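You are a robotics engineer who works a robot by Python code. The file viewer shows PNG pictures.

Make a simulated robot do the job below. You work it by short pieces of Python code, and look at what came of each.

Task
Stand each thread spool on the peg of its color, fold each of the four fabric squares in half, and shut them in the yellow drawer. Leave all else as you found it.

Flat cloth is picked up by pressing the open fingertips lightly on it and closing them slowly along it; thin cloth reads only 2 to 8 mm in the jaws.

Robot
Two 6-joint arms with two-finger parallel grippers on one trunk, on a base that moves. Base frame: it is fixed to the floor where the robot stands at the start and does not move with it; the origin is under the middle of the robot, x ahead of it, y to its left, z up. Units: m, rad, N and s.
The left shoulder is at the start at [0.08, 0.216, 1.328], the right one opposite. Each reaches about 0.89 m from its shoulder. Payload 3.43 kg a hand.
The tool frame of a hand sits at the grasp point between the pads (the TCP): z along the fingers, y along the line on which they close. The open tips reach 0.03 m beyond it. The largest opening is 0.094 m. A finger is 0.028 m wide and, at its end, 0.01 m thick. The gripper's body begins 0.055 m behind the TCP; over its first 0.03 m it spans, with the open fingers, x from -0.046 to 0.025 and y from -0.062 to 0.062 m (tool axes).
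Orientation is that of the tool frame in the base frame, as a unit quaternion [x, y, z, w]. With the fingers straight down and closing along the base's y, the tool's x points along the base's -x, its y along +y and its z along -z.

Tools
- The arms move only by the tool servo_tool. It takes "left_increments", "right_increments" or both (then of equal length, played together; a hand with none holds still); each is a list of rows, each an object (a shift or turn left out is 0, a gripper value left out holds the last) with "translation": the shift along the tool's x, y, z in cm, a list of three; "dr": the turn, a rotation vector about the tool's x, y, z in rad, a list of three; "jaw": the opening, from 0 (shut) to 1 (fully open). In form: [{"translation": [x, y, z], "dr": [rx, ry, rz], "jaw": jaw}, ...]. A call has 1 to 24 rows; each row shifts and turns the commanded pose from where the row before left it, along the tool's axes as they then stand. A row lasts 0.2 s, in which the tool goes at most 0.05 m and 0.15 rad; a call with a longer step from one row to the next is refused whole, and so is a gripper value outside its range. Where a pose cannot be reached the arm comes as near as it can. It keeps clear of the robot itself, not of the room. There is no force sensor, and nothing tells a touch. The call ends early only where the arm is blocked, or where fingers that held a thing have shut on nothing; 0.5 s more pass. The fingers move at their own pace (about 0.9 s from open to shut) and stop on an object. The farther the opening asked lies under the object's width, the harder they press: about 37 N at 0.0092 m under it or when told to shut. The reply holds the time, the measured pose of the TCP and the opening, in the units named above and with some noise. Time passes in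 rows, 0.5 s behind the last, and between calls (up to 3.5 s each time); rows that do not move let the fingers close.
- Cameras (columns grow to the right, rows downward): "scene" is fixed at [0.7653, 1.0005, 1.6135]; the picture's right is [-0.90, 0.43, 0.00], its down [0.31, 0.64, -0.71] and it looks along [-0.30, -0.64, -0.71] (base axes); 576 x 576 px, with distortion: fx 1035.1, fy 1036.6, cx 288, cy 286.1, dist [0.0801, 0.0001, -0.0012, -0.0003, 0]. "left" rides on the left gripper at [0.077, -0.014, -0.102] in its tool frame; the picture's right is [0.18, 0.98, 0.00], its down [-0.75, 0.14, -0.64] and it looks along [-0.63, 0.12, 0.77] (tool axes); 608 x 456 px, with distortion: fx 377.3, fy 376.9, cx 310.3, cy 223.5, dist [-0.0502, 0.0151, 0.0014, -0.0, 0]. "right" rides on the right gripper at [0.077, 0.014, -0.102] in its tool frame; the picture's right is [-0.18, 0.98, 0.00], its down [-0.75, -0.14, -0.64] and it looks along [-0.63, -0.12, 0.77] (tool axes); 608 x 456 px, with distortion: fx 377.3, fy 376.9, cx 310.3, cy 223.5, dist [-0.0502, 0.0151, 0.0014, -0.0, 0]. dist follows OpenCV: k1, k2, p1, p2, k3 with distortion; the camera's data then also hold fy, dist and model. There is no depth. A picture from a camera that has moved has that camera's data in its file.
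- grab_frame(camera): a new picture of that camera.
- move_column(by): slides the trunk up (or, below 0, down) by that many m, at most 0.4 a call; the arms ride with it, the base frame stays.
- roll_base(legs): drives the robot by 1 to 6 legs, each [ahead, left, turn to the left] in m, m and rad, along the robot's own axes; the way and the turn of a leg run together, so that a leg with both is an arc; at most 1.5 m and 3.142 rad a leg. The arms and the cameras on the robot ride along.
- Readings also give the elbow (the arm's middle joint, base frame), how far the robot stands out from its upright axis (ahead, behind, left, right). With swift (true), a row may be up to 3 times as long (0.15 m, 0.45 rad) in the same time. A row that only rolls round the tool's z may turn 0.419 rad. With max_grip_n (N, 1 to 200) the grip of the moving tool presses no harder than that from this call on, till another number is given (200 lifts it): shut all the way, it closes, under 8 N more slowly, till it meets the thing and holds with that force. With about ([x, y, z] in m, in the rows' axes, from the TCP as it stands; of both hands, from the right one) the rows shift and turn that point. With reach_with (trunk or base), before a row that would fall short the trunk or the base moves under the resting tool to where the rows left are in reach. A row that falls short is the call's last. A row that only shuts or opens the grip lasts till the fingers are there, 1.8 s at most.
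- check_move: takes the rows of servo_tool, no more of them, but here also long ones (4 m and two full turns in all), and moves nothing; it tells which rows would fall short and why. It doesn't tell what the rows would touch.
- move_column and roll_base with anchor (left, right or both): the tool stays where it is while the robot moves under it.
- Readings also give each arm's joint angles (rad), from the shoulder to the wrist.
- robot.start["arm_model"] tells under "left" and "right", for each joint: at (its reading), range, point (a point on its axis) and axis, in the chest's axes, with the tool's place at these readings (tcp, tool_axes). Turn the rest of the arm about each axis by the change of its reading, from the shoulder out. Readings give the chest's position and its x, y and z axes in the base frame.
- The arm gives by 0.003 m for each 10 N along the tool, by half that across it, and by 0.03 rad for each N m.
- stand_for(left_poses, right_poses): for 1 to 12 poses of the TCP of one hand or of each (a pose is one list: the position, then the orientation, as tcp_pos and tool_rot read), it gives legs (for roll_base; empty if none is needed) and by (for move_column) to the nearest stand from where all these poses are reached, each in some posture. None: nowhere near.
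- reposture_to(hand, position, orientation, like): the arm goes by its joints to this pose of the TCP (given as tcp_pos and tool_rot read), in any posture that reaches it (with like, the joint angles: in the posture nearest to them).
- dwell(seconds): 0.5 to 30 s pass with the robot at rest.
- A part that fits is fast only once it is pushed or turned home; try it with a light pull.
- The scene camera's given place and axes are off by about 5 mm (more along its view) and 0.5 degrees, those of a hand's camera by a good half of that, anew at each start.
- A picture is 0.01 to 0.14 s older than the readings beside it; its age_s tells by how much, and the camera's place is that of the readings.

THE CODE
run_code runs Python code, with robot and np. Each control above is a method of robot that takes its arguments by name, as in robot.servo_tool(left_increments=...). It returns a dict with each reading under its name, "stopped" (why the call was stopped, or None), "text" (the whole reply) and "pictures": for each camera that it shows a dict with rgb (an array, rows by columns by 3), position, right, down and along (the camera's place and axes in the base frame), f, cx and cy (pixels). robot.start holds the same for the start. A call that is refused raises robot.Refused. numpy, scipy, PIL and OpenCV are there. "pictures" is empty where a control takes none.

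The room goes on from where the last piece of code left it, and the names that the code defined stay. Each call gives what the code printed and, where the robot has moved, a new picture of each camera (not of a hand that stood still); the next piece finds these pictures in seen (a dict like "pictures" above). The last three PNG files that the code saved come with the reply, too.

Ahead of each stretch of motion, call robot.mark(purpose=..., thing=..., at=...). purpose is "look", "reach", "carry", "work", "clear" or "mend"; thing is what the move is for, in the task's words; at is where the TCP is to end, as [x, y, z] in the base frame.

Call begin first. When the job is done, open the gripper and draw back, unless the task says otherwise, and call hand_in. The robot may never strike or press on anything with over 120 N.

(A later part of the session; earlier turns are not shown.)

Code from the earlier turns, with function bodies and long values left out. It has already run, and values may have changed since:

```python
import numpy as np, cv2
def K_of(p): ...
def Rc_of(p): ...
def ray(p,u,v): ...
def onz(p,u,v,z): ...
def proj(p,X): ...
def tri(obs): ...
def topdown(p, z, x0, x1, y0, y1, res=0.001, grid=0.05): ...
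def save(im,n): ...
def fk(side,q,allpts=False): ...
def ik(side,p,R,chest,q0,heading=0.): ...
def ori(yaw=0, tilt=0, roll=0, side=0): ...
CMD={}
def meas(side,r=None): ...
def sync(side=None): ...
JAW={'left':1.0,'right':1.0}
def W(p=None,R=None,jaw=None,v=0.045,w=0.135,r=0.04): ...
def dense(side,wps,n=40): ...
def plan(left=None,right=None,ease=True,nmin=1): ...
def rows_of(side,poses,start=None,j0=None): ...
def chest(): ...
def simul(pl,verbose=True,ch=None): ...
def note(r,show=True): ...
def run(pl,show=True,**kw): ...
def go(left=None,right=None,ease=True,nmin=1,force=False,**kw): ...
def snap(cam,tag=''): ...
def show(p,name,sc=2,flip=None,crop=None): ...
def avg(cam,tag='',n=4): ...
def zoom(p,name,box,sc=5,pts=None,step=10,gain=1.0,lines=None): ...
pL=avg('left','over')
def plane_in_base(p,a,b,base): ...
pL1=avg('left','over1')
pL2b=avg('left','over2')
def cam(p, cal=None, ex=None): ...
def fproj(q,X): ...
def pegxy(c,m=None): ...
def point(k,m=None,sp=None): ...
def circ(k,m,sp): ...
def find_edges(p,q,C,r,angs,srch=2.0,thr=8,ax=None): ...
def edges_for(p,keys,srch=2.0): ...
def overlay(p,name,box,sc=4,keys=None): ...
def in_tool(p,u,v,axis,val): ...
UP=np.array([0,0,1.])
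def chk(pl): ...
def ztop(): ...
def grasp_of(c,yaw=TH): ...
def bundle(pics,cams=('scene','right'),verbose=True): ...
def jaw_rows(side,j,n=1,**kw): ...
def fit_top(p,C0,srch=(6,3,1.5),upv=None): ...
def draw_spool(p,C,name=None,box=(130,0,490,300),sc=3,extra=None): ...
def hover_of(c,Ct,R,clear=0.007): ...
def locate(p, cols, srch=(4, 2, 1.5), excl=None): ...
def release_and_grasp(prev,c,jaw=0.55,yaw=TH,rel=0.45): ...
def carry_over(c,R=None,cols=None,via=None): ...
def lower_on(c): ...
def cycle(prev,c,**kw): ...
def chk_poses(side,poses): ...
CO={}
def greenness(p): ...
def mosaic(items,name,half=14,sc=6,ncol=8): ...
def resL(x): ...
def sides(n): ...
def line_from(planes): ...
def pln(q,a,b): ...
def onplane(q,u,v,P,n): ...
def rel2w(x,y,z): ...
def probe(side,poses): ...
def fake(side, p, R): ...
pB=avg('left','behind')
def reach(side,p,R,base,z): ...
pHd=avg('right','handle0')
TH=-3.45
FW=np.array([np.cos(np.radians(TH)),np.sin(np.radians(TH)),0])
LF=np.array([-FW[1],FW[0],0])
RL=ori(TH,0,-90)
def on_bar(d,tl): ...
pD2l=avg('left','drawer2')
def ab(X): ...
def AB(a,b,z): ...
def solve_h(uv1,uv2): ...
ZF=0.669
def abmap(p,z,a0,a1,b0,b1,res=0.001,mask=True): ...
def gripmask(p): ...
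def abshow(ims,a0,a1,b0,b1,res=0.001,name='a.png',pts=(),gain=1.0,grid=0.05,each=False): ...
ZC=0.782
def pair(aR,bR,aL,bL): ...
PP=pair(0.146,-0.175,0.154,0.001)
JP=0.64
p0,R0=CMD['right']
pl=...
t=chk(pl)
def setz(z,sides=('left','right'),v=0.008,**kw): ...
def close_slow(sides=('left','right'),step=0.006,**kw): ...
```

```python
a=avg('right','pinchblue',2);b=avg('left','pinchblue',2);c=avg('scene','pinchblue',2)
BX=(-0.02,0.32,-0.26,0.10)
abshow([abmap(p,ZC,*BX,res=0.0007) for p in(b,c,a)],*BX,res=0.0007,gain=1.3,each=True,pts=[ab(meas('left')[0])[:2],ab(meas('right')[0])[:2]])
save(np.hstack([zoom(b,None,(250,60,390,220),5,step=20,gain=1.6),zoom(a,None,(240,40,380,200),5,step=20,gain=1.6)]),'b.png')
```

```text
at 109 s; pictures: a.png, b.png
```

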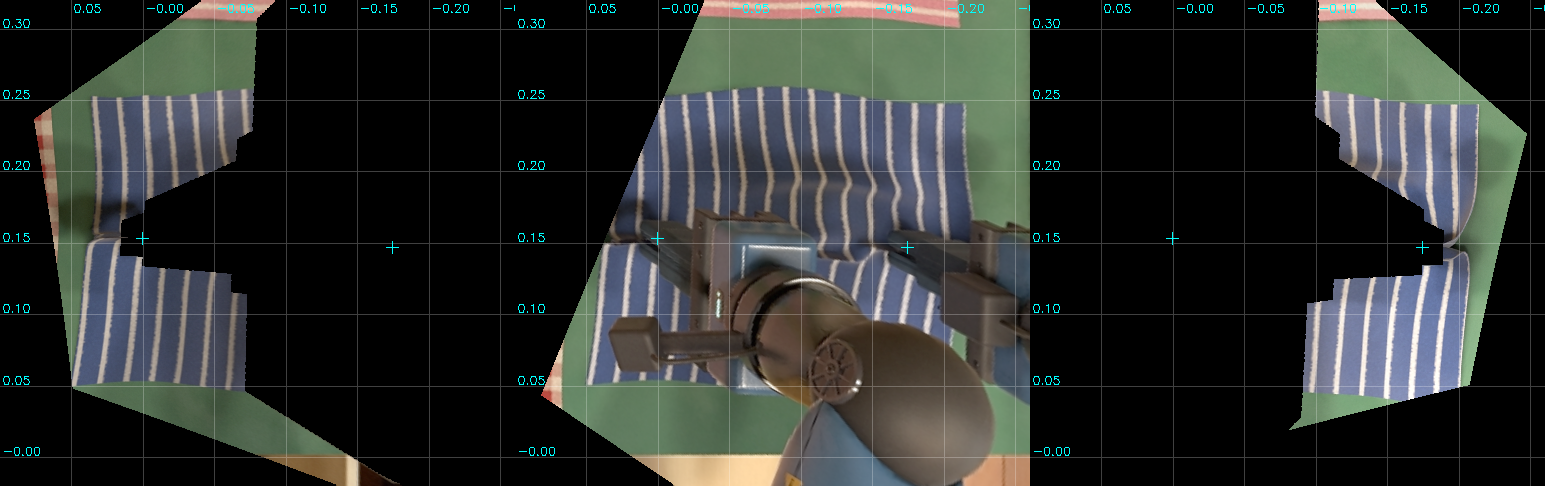

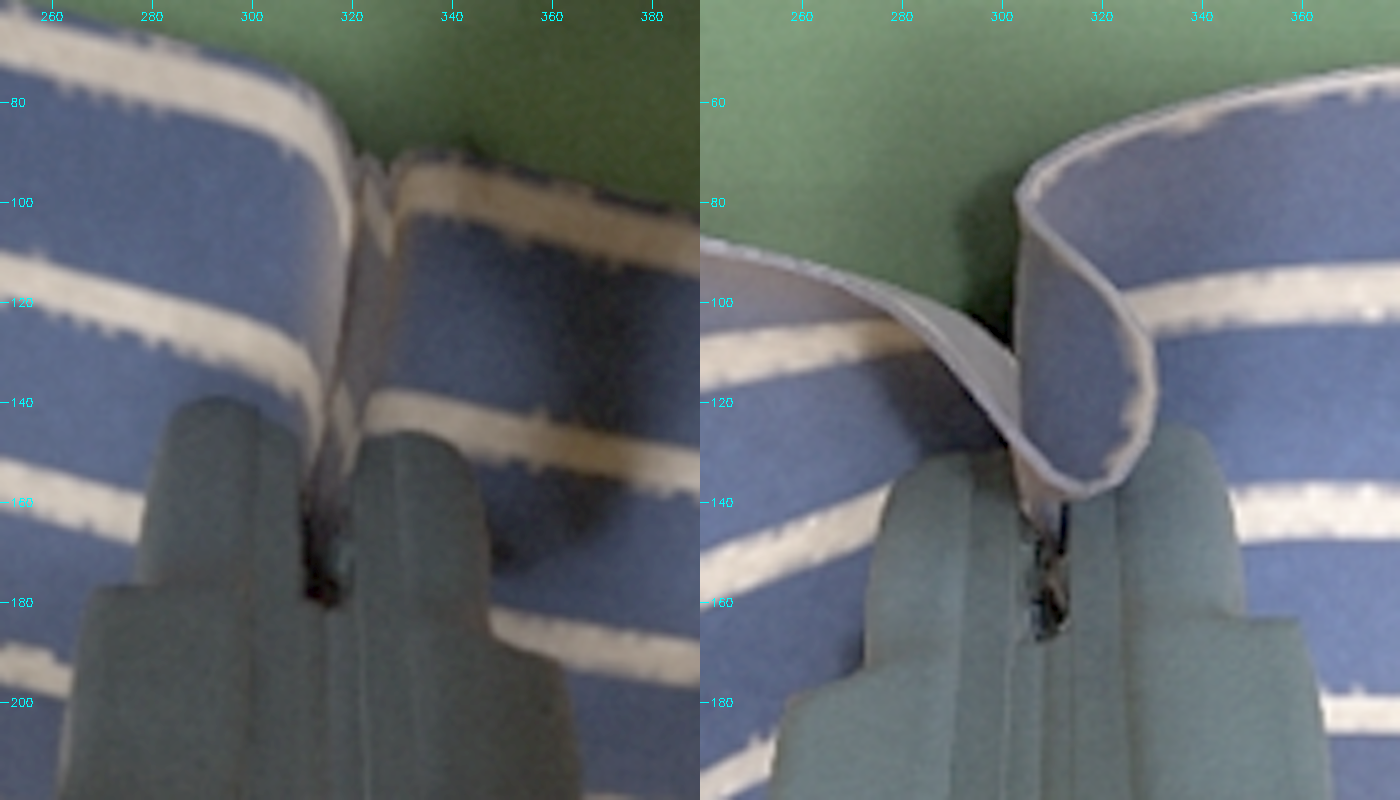

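```python
def both(a,z,tilt=0,b=0.0,half=None,ang=0.0,jaw=None,**kw):
    h=HALF if half is None else half;s_,c_=np.sin(np.radians(ang)),np.cos(np.radians(ang))
    return {'left':W(AB(a-h*s_,b+h*c_,z),ori(TH+ang,tilt,-90),jaw,**kw),'right':W(AB(a+h*s_,b-h*c_,z),ori(TH+ang,tilt,90),jaw,**kw)}
def plan2(seq,**kw): return plan(left=[w['left'] for w in seq],right=[w['right'] for w in seq],**kw)
def go2(seq,check=True,**kw):
    pl=plan2(seq,**{k:kw.pop(k) for k in('ease','nmin') if k in kw});assert simul(pl,False),simul(pl)
    if check:
        t=chk(pl);assert 'every row' in t,t
    return run(pl,**kw)
def mid(): 
    l,r=ab(CMD['left'][0]),ab(CMD['right'][0]);return (l+r)/2,np.linalg.norm((l-r)[:2])/2,-np.degrees(np.arctan2(l[0]-r[0],l[1]-r[1]))
m,HALF,ang=mid();print(m,HALF,ang)
robot.mark(purpose='work',thing='blue striped fabric square: lift by its middle line to fold it',at=AB(m[0],m[1]-HALF,0.92).tolist())
go2([both(m[0],0.85,0,m[1],ang=ang,v=0.02),both(m[0]-0.01,0.922,8,m[1],ang=ang,v=0.03)])
a=avg('right','liftblue',2);b=avg('left','liftblue',2);c=avg('scene','liftblue',2)
zoom(c,'a.png',(260,280,576,576),3,step=50,gain=1.3)
```

```text
[ 0.15   -0.087   0.8093] 0.08809086218218094 -2.602562202499818
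left t 110.3 tcp [0.434  0.5882 0.921 ] off mm [ 0.7 -0.1 -1. ] rot off [-0.002  0.002 -0.001] gap 0.0023
right t 110.3 tcp [0.4162 0.4128 0.9209] off mm [ 1.5 -0.3 -1.1] rot off [0.006 0.005 0.005] gap 0.002
at 111 s; pictures: scene, right, left, a.png
```

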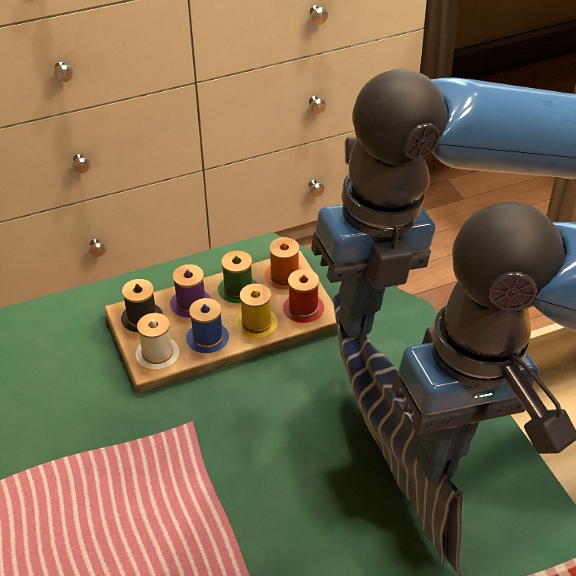

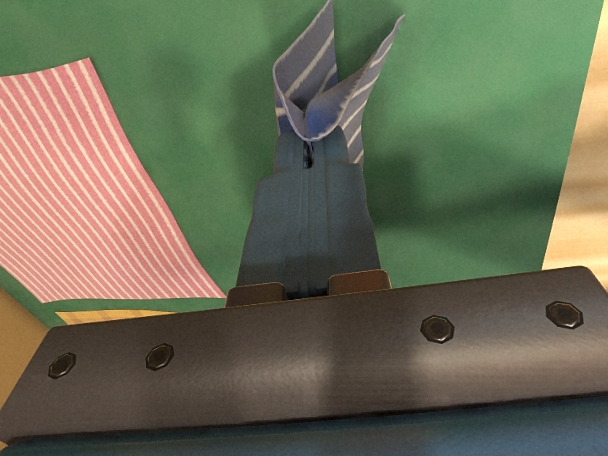

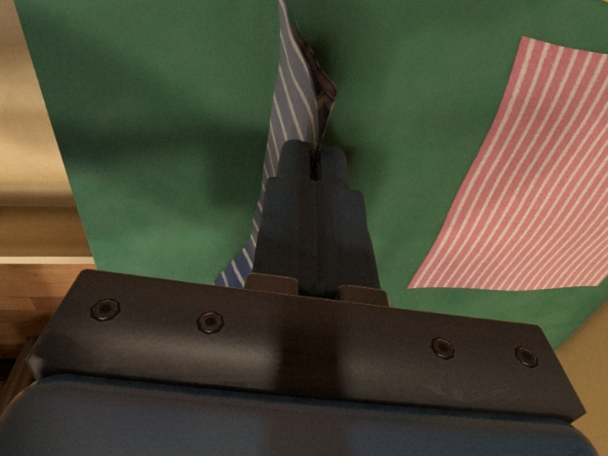

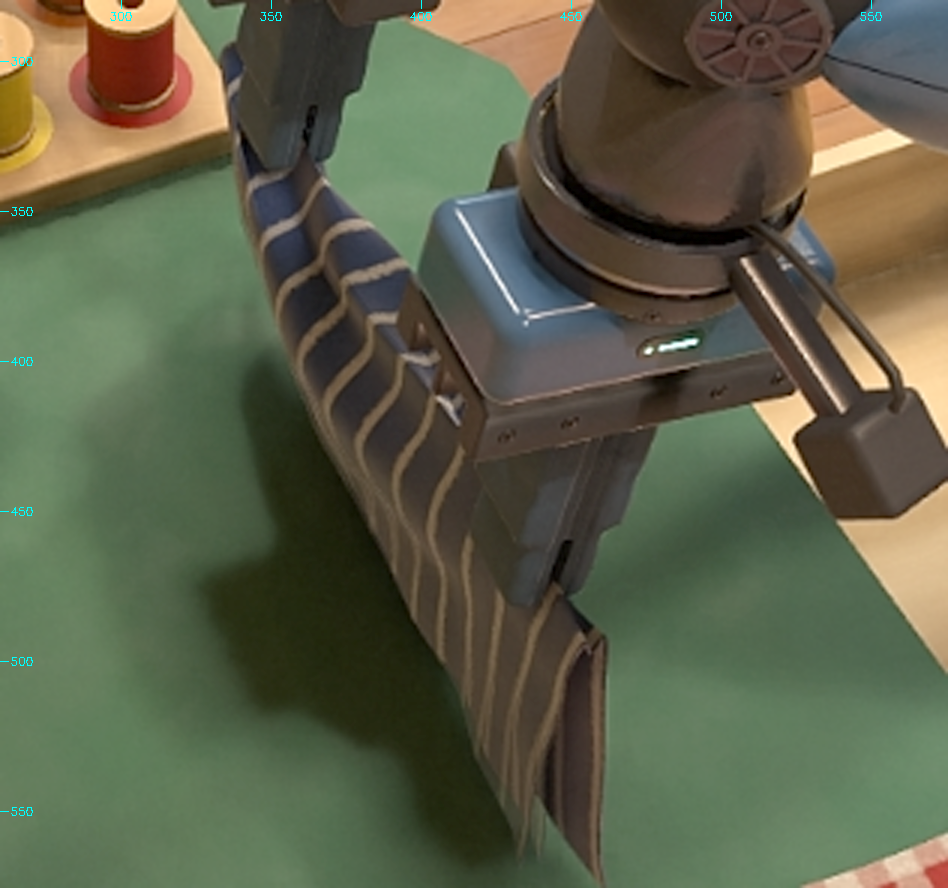

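```python
robot.mark(purpose='carry',thing='folded blue fabric square to the yellow drawer',at=AB(-0.14,-HALF,0.71).tolist())
go2([both(0.09,0.908,8,-0.07,ang=-1.5,v=0.025),both(0.01,0.872,6,-0.03,ang=0,v=0.025)])
a=avg('right','trailblue',2);b=avg('left','trailblue',2);c=avg('scene','trailblue',2)
zoom(c,'a.png',(330,280,576,576),3,step=50,gain=1.3)
```

```text
left t 113.2 tcp [0.3026 0.6536 0.8728] off mm [-0.4  0.2  0.8] rot off [-0.008  0.    -0.004] gap 0.0023
right t 113.2 tcp [0.2926 0.4774 0.8722] off mm [ 0.2 -0.1  0.2] rot off [ 0.009 -0.    -0.002] gap 0.002
at 113 s; pictures: scene, right, left, a.png
```

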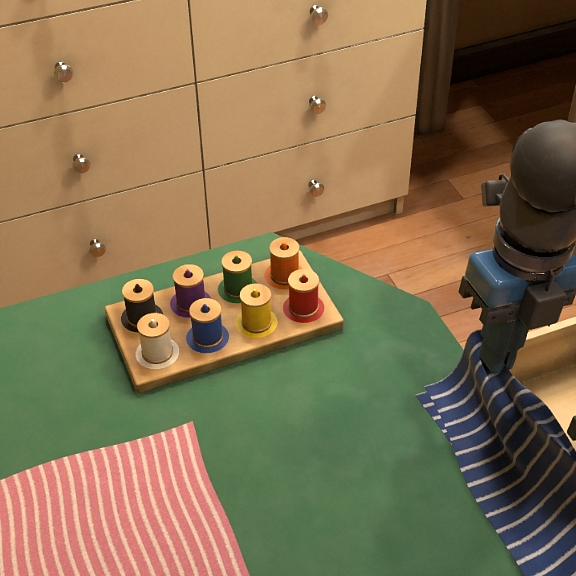

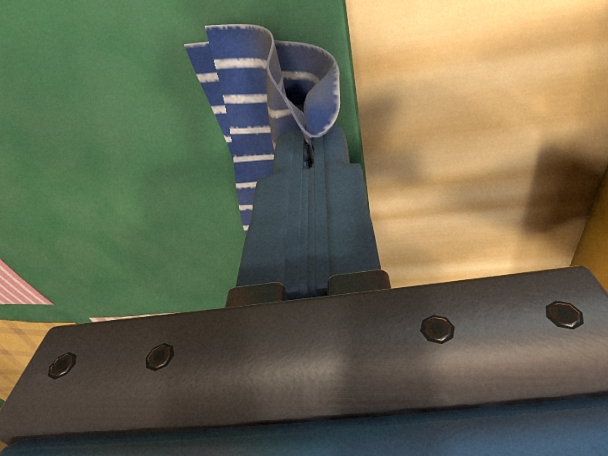

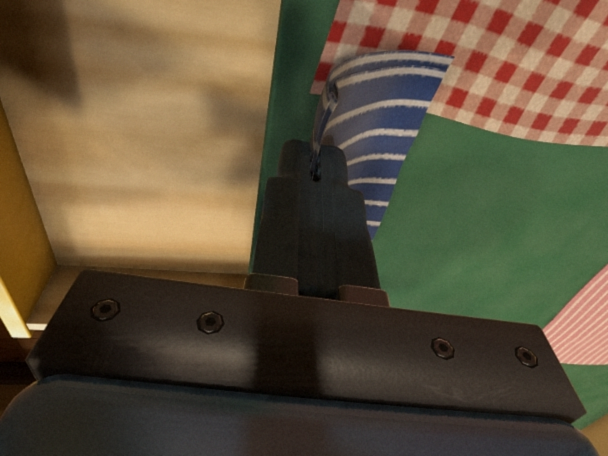

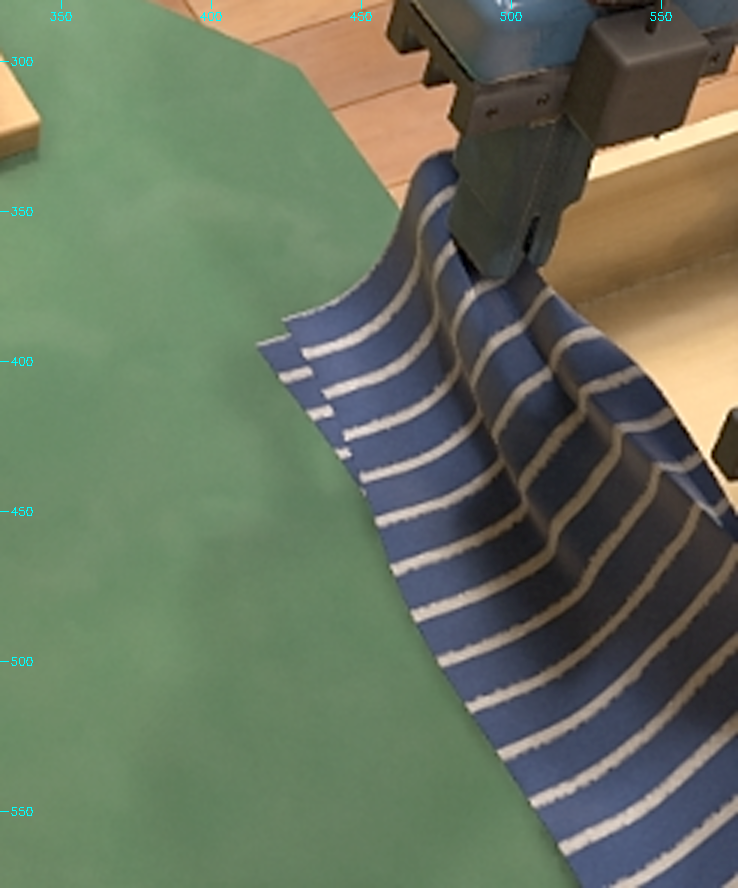

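```python
go2([both(-0.055,0.835,5,-0.03,v=0.025),both(-0.095,0.785,4,-0.03,v=0.02),both(-0.112,0.765,3,-0.03,v=0.02)])
a=avg('right','inblue',2);b=avg('left','inblue',2);c=avg('scene','inblue',2)
BD=(-0.24,0.06,-0.24,0.24)
abshow([abmap(p,ZF+0.002,*BD) for p in(b,c,a)],*BD,gain=1.3,each=True,pts=[ab(meas('left')[0])[:2],ab(meas('right')[0])[:2]])
```

```text
left t 115.3 tcp [0.1811 0.6606 0.7652] off mm [-0.1 -0.1  0.2] rot off [-0.003  0.006  0.001] gap 0.0023
right t 115.3 tcp [0.1706 0.4849 0.7649] off mm [ 0.   0.  -0.1] rot off [ 0.002 -0.001  0.001] gap 0.002
at 115 s; pictures: scene, right, left, a.png
```

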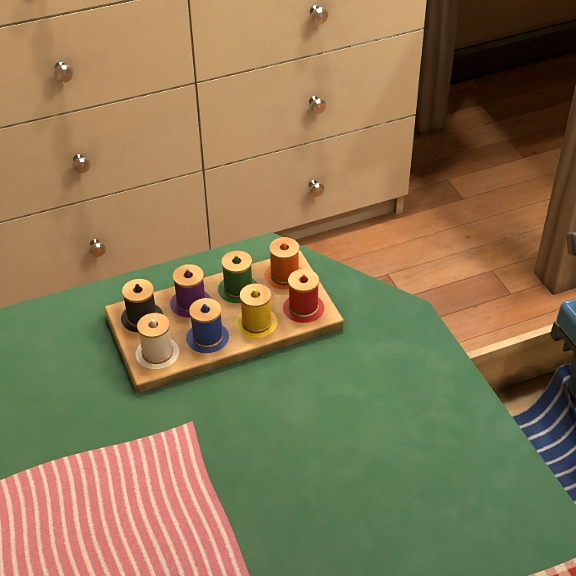

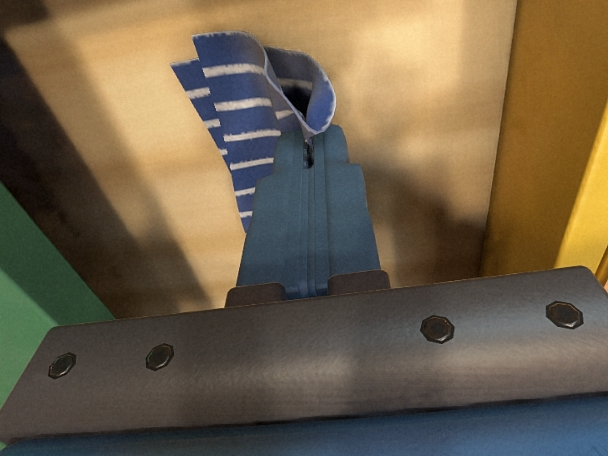

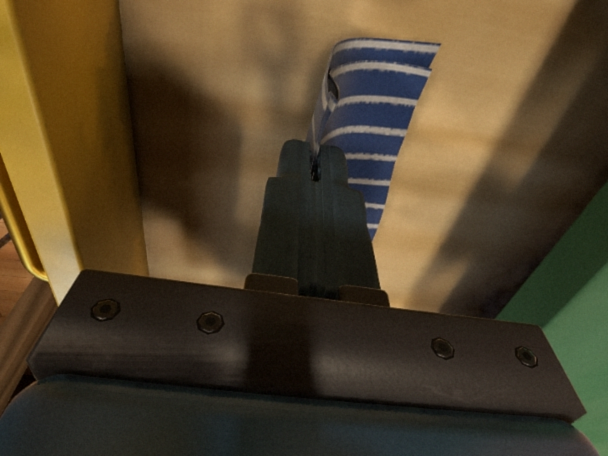

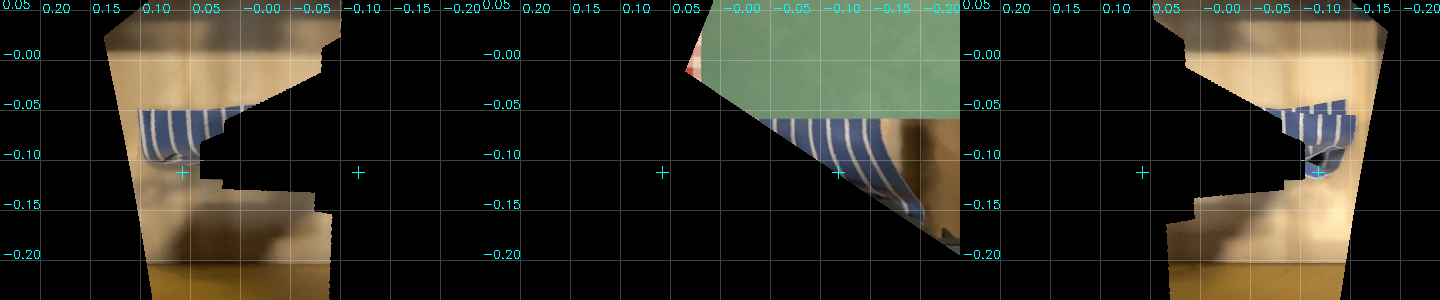

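```python
go2([both(-0.138,0.732,3,-0.03,v=0.015),both(-0.152,0.713,3,-0.03,v=0.015)])
a0=avg('right','downblue',2);b0=avg('left','downblue',2)
def jaws2(j):
    r=note(robot.servo_tool(left_increments=[{'jaw':j}],right_increments=[{'jaw':j}]));JAW['left']=JAW['right']=j;print('gaps',r['left_finger_gap'],r['right_finger_gap']);return r
robot.mark(purpose='clear',thing='folded blue fabric square',at=AB(-0.16,-0.118,0.80).tolist())
jaws2(0.27)
a=avg('right','openblue',2);b=avg('left','openblue',2)
save(np.vstack([np.hstack([zoom(p,None,(130,20,490,260),2,step=40,gain=1.4) for p in ps]) for ps in((b0,a0),(b,a))]),'a.png')
```

```text
left t 117.0 tcp [0.1404 0.663  0.7135] off mm [-0.9 -0.1  0.5] rot off [-0.003  0.006  0.001] gap 0.0023
right t 117.0 tcp [0.1308 0.4873 0.7134] off mm [0.1 0.  0.4] rot off [ 0.002 -0.001  0.001] gap 0.002
gaps 0.0255 0.0249
at 118 s; pictures: scene, right, left, a.png
```

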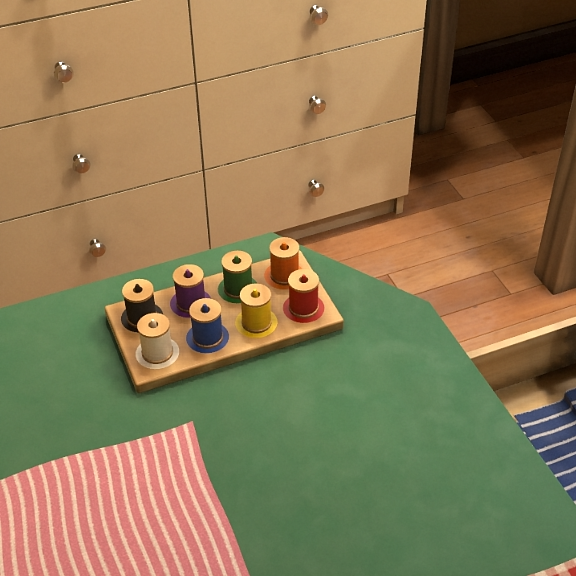

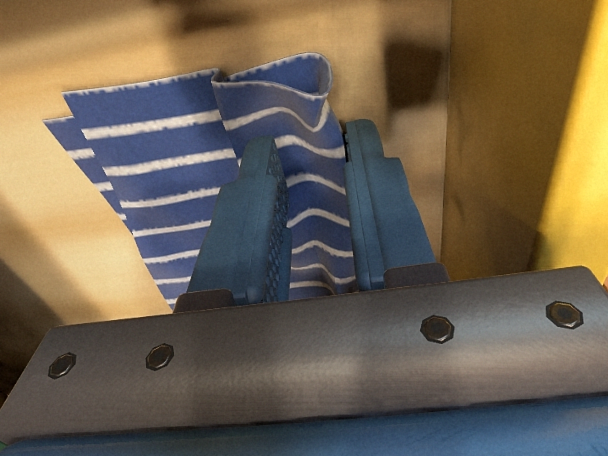

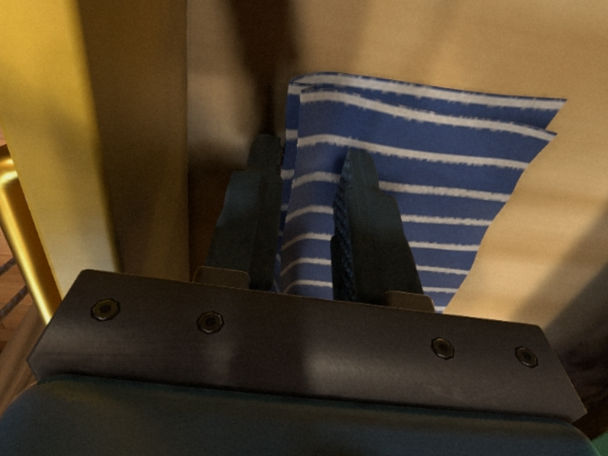

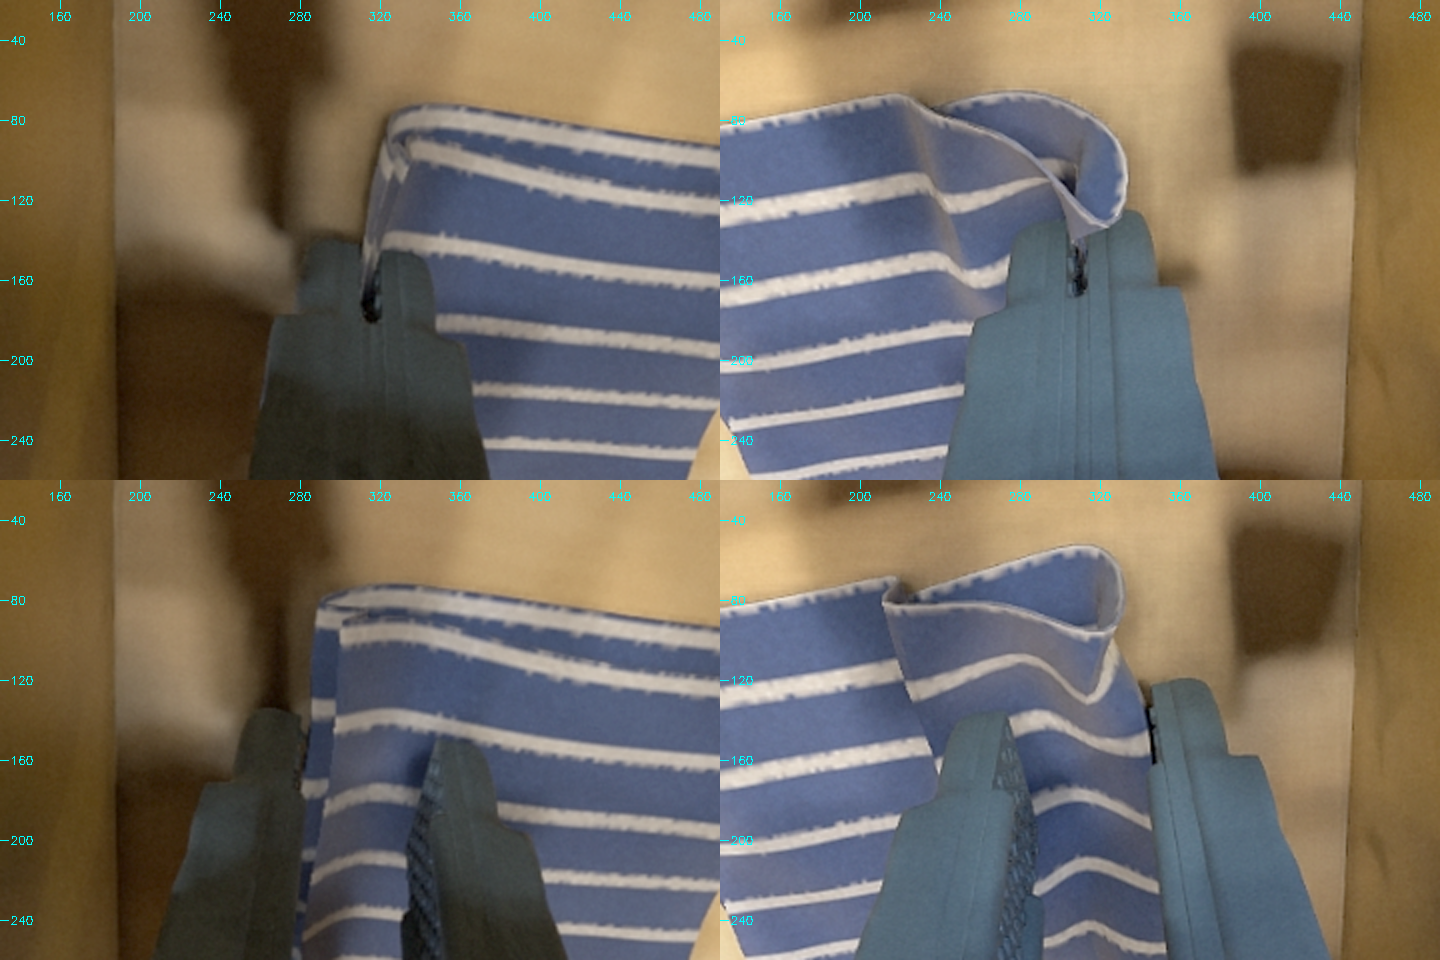

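```python
go2([both(-0.164,0.722,2,-0.03,v=0.012,r=0.008),both(-0.164,0.76,0,-0.03,v=0.03,r=0.02),both(-0.13,0.86,0,-0.02,half=0.095,jaw=0.64,v=0.04)])
a=avg('right','afterblue');b=avg('left','afterblue');c=avg('scene','afterblue',2)
BD=(-0.22,0.02,-0.2,0.14)
abshow([abmap(p,ZF+0.004,*BD,res=0.0005) for p in(b,a)],*BD,res=0.0005,gain=1.3,each=True)
```

```text
left t 119.7 tcp [0.1645 0.6791 0.8603] off mm [0.3 0.4 0.3] rot off [-0.003  0.003  0.002] gap 0.0597
right t 119.7 tcp [0.1537 0.4883 0.86  ] off mm [ 0.9 -0.7  0. ] rot off [0.004 0.001 0.001] gap 0.0603
at 120 s; pictures: scene, right, left, a.png
```

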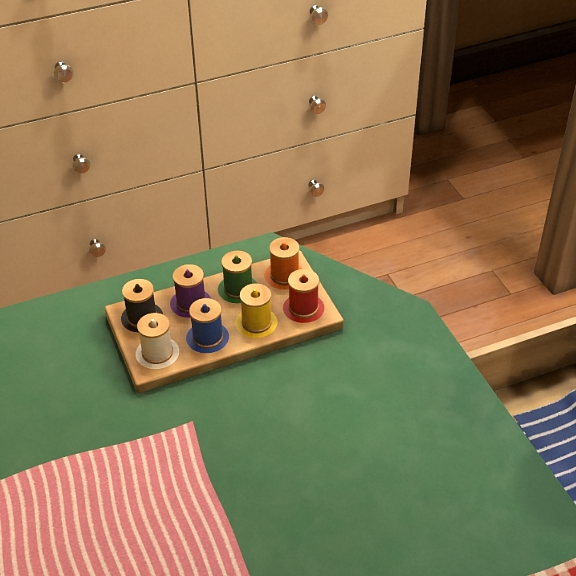

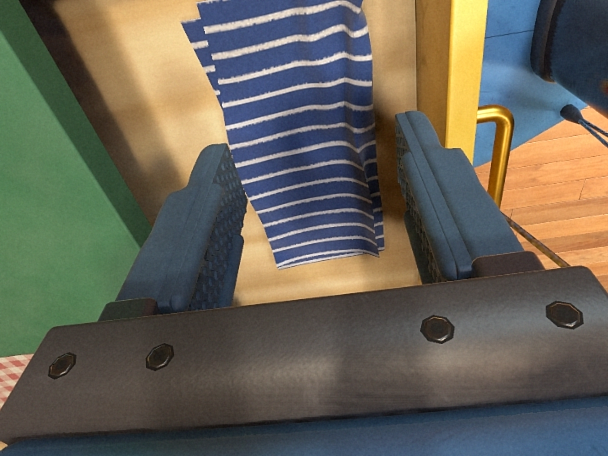

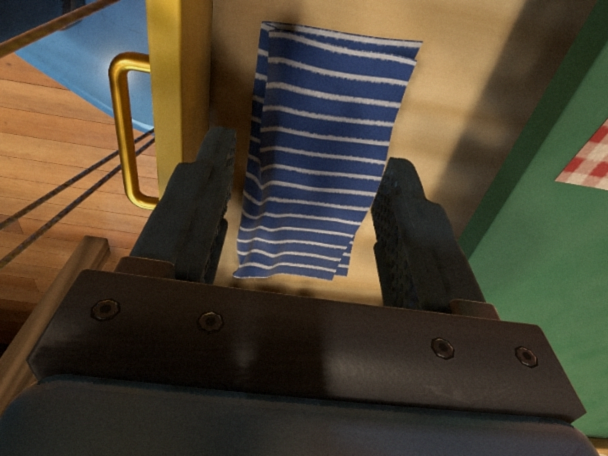

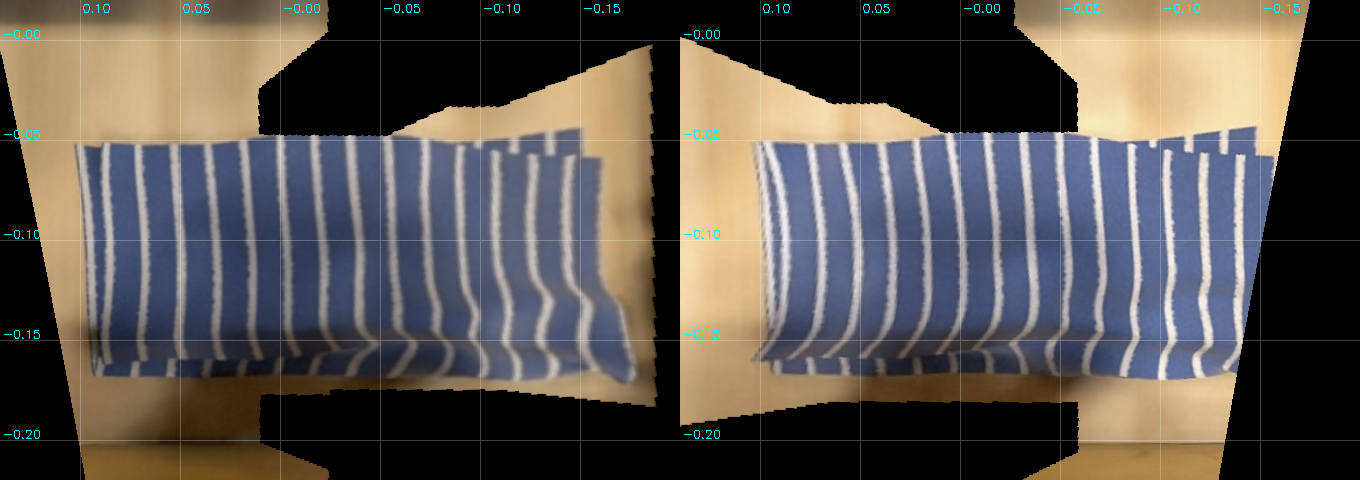

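```python
BX=(-0.05,0.6,0.0,0.6)
abshow([abmap(p,ZC,*BX) for p in(pL,pL2b,pL1,pHd,pB,pD2l)],*BX,gain=1.3)
print('ging_nr now',ab(onz(cam(b),555,181,ZC)),'before',ab(CO['ging_nr']))
zoom(pL,'b.png',(380,0,608,260),3,step=40,gain=1.5)
zoom(pHd,'c.png',(0,150,330,330),3,step=40,gain=1.2)
```

```text
ging_nr now [0.0184 0.0668 0.782 ] before [0.0189 0.0665 0.782 ]
at 120 s; pictures: a.png, b.png, c.png
```

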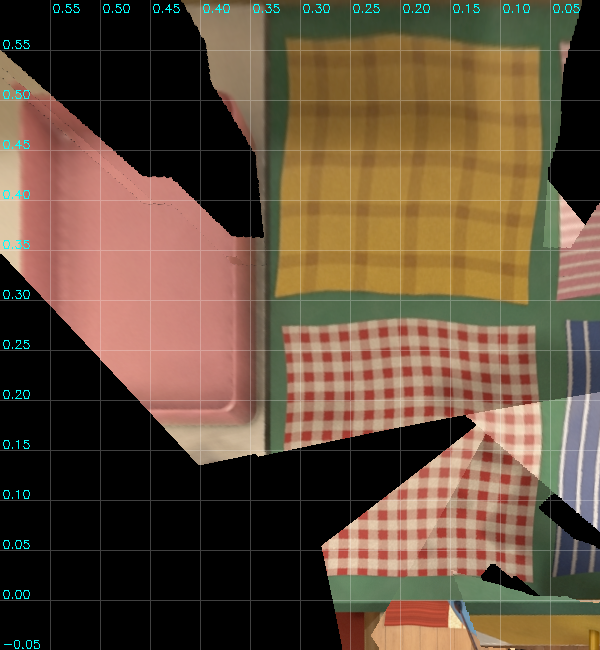

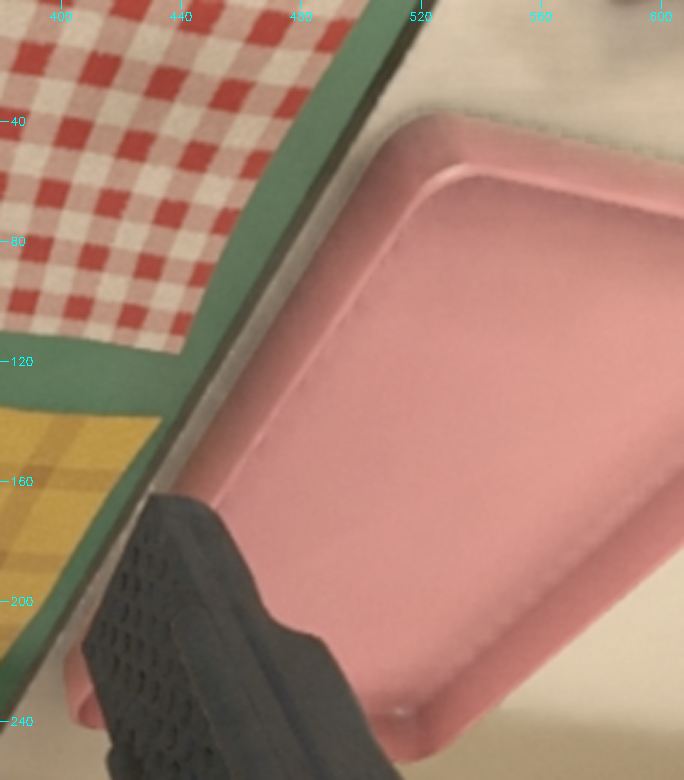

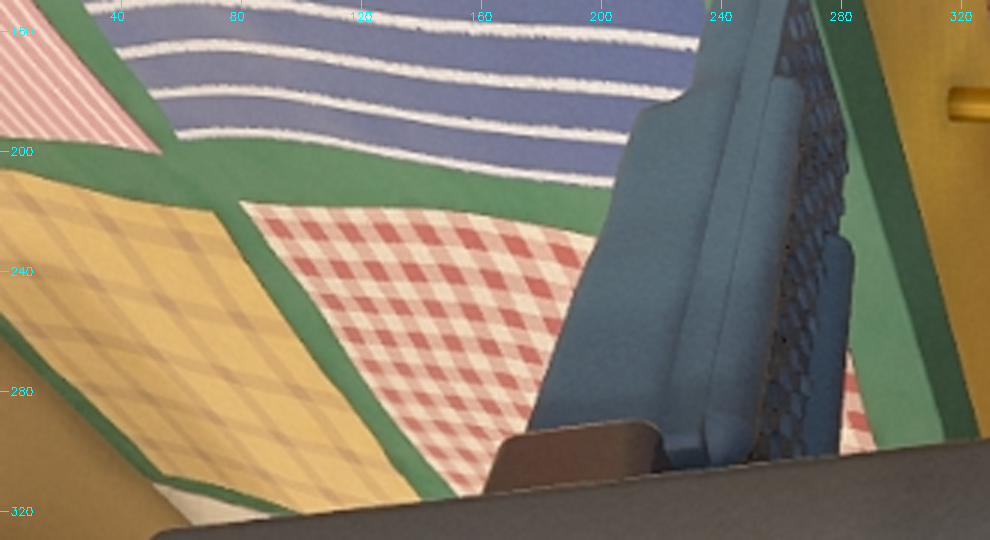

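```python
JP=0.46
Rlook=ori(TH,0,90,side=20);print(Rlook[:,2])
qf=fake('right',AB(0.11,0.09,0.915),Rlook);print(fproj(qf,np.array([AB(0.1,0.38,0.78),AB(0.02,0.38,0.78),AB(0.18,0.38,0.78),AB(0.1,0.45,0.78)])).round(0))
robot.mark(purpose='reach',thing='gingham fabric square',at=AB(0.148,0.102,0.811).tolist())
pl=plan(right=[W(AB(0.11,0.09,0.915),Rlook,0.64)],left=[W(AB(-0.07,0.25,0.89),RL,0.55)]);assert simul(pl);t=chk(pl);print(t);assert 'every row' in t
run(pl)
a=avg('right','leftside');b=avg('left','leftside',2)
zoom(a,'a.png',(0,0,608,330),2,step=40,gain=1.3)
```

```text
[ 0.0206  0.3414 -0.9397]
[[357. 240.]
 [427. 231.]
 [289. 249.]
 [360. 265.]]
left rows 9 err 0.0000 margin 0.018 jump 0.09 q [ 0.04 -0.18  0.    2.17  0.   -1.99 -1.6 ]
right rows 9 err 0.0000 margin 0.103 jump 0.13 q [-0.44  0.46  0.    1.4   0.32 -1.7  -1.08]
every row is in reach
left t 122.6 tcp [0.2359 0.8492 0.8901] off mm [ 1.2 -0.6  0.1] rot off [-0.004  0.002  0.002] gap 0.0519
right t 122.6 tcp [0.4048 0.6792 0.9144] off mm [ 0.1 -0.  -0.6] rot off [0.002 0.002 0.006] gap 0.0603
at 123 s; pictures: scene, right, left, a.png
```

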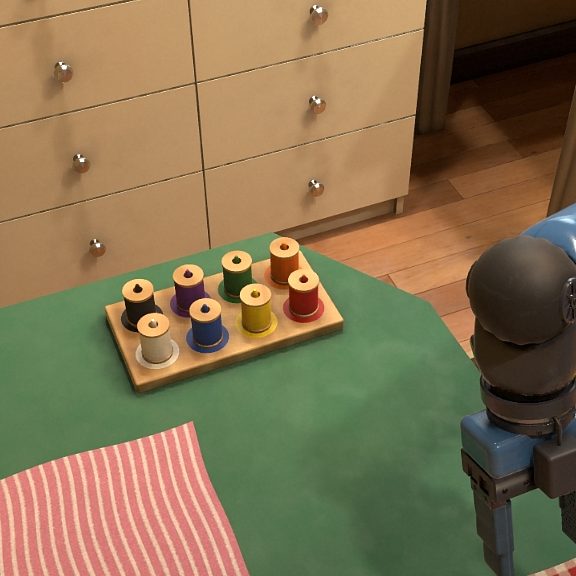

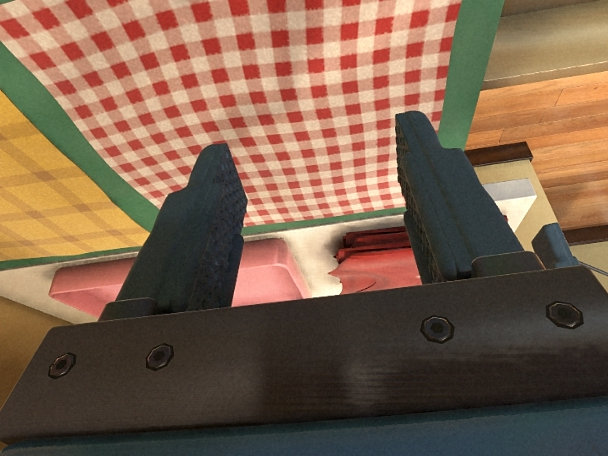

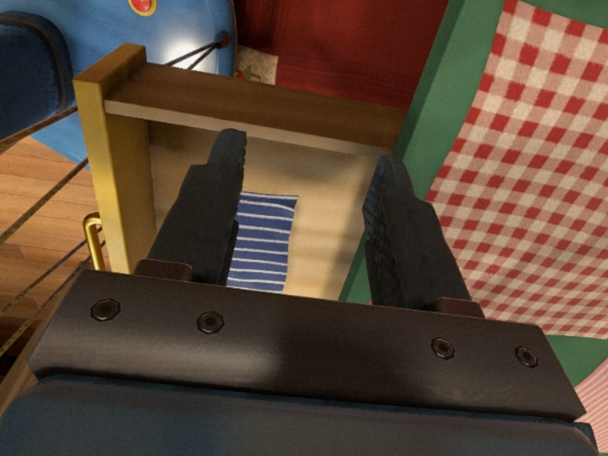

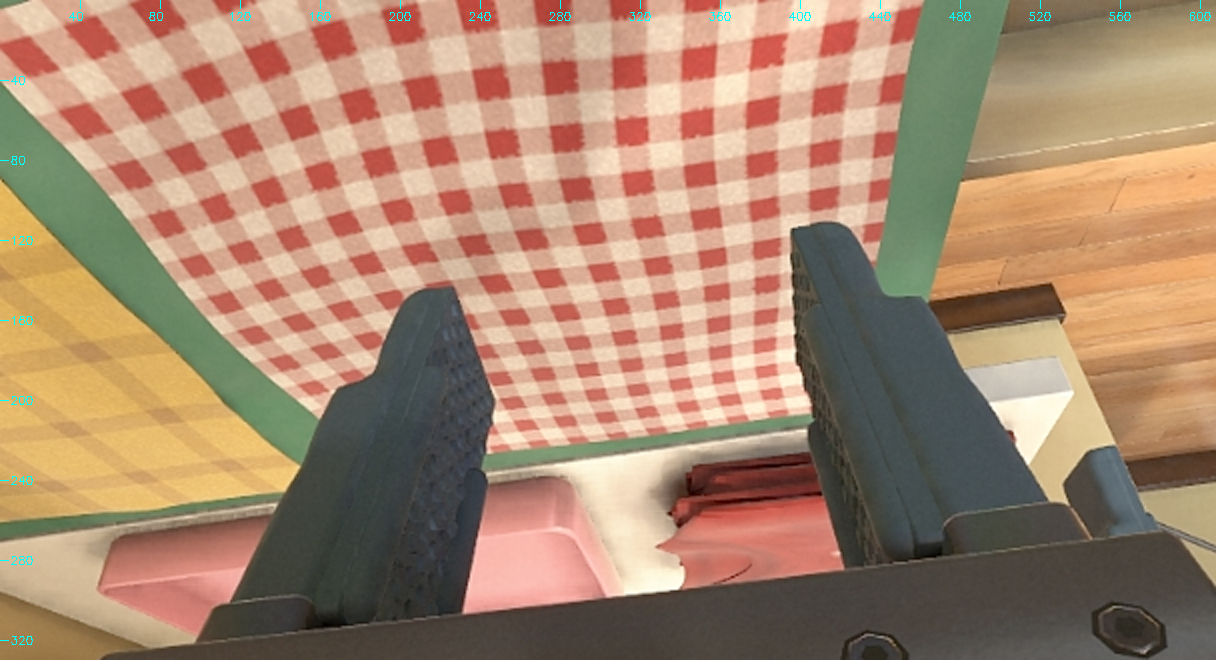

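```python
BX=(-0.02,0.32,0.02,0.40)
abshow([abmap(p,ZC,*BX,res=0.0005) for p in(a,b,pL2b,pL,pD2l,pB)],*BX,res=0.0005,gain=1.2,pts=[(0.148,0.102),(0.150,0.278)])
def touch_down(PP,z=0.8092,via=True,jp=None):
    jp=JP if jp is None else jp
    wl=lambda k:[W(PP[k]+0.85*UP,PP['R'+k],jp,r=0.02),W(PP[k]+0.818*UP,v=0.025,r=0),W(PP[k]+z*UP,v=0.008)]
    pl=plan(left=wl('L'),right=wl('R'));assert simul(pl);t=chk(pl);assert 'every row' in t,t
    return run(pl)
PP=pair(0.148,0.102,0.150,0.278)
touch_down(PP)
a=avg('right','preging',2);b=avg('left','preging',2)
abshow([abmap(p,ZC,*BX,res=0.0007) for p in(b,a)],*BX,res=0.0007,gain=1.3,each=True,name='b.png',pts=[ab(meas('left')[0])[:2],ab(meas('right')[0])[:2]])
```

```text
left rows 9 err 0.0000 margin 0.027 jump 0.19 q [ 0.09  0.42  0.    1.16  0.   -1.58 -1.66]
right rows 9 err 0.0000 margin 0.318 jump 0.15 q [-0.54  0.79  0.    0.5  -0.   -1.3  -1.03]
left t 125.1 tcp [0.4566 0.8642 0.8111] off mm [ 0.6 -0.3  1.9] rot off [ 0.001 -0.001 -0.002] gap 0.0418
right t 125.1 tcp [0.4434 0.6892 0.8115] off mm [0.  0.3 2.3] rot off [ 0.     0.    -0.001] gap 0.0426
at 125 s; pictures: scene, right, left, a.png, b.png
```

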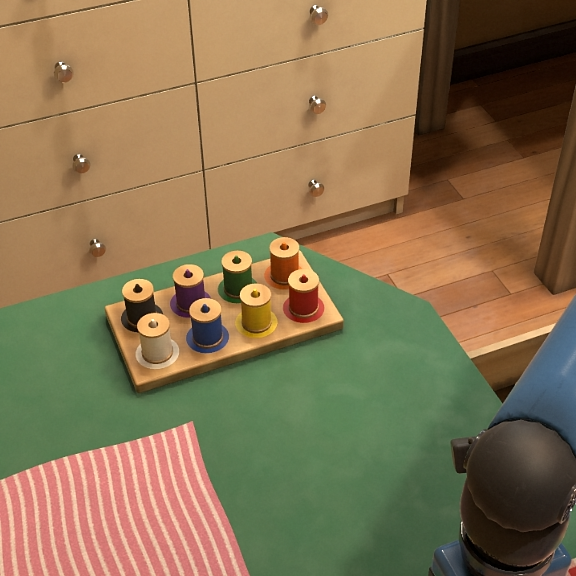

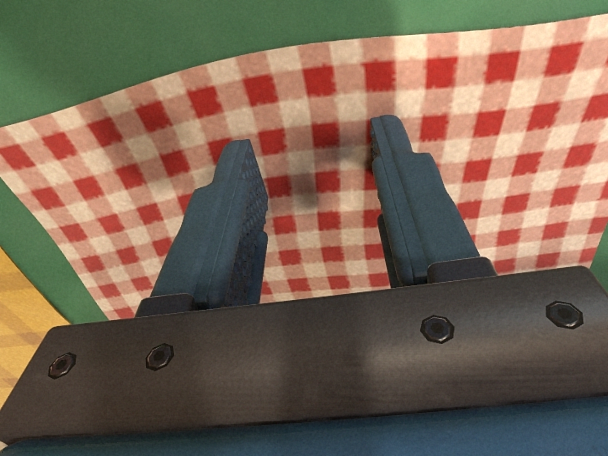

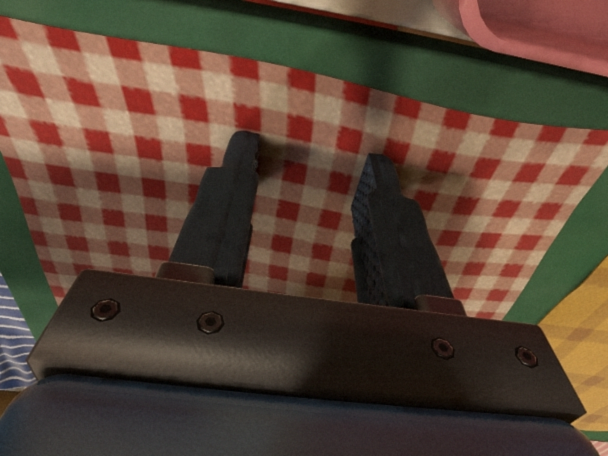

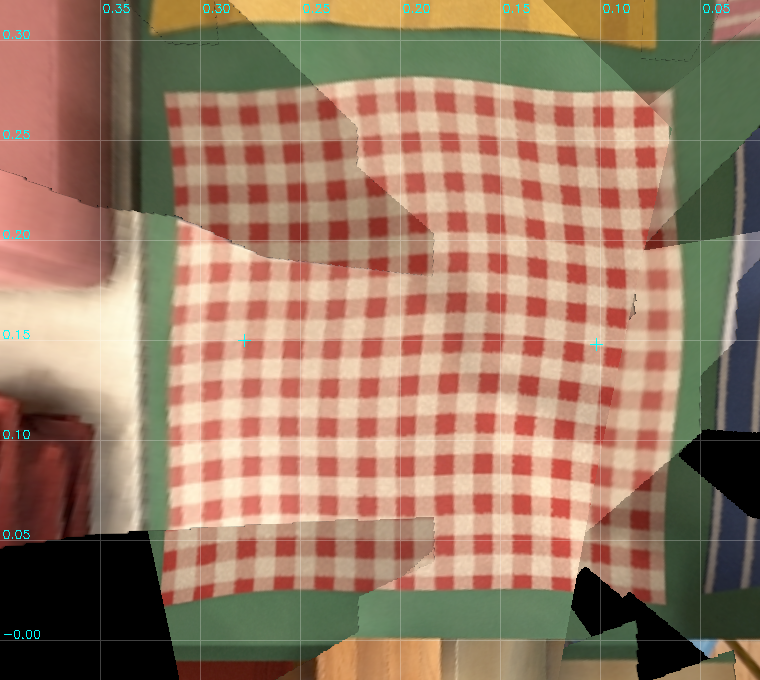

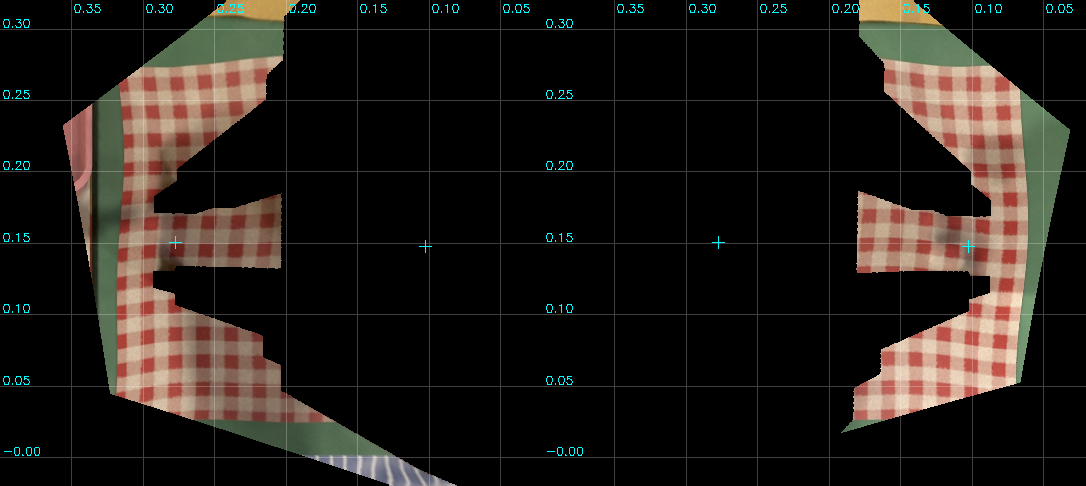

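```python
robot.mark(purpose='work',thing='gingham fabric square: pinch its middle line',at=(PP['R']+0.811*UP).tolist())
r=close_slow(step=0.007,max_grip_n=20)
def pinch_view(tag,BX):
    a=avg('right',tag,2);b=avg('left',tag,2)
    abshow([abmap(p,ZC,*BX,res=0.0007) for p in(b,a)],*BX,res=0.0007,gain=1.3,each=True,pts=[ab(meas('left')[0])[:2],ab(meas('right')[0])[:2]])
    save(np.hstack([zoom(b,None,(250,40,390,200),5,step=20,gain=1.6),zoom(a,None,(240,40,380,200),5,step=20,gain=1.6)]),'b.png')
pinch_view('pinchging',BX)
```

```text
left gap 0.002 off [ 0.8 -1.1  1.8] t 130.5
right gap 0.0035 off [0.8 1.4 2.3] t 130.5
at 131 s; pictures: scene, right, left, a.png, b.png
```

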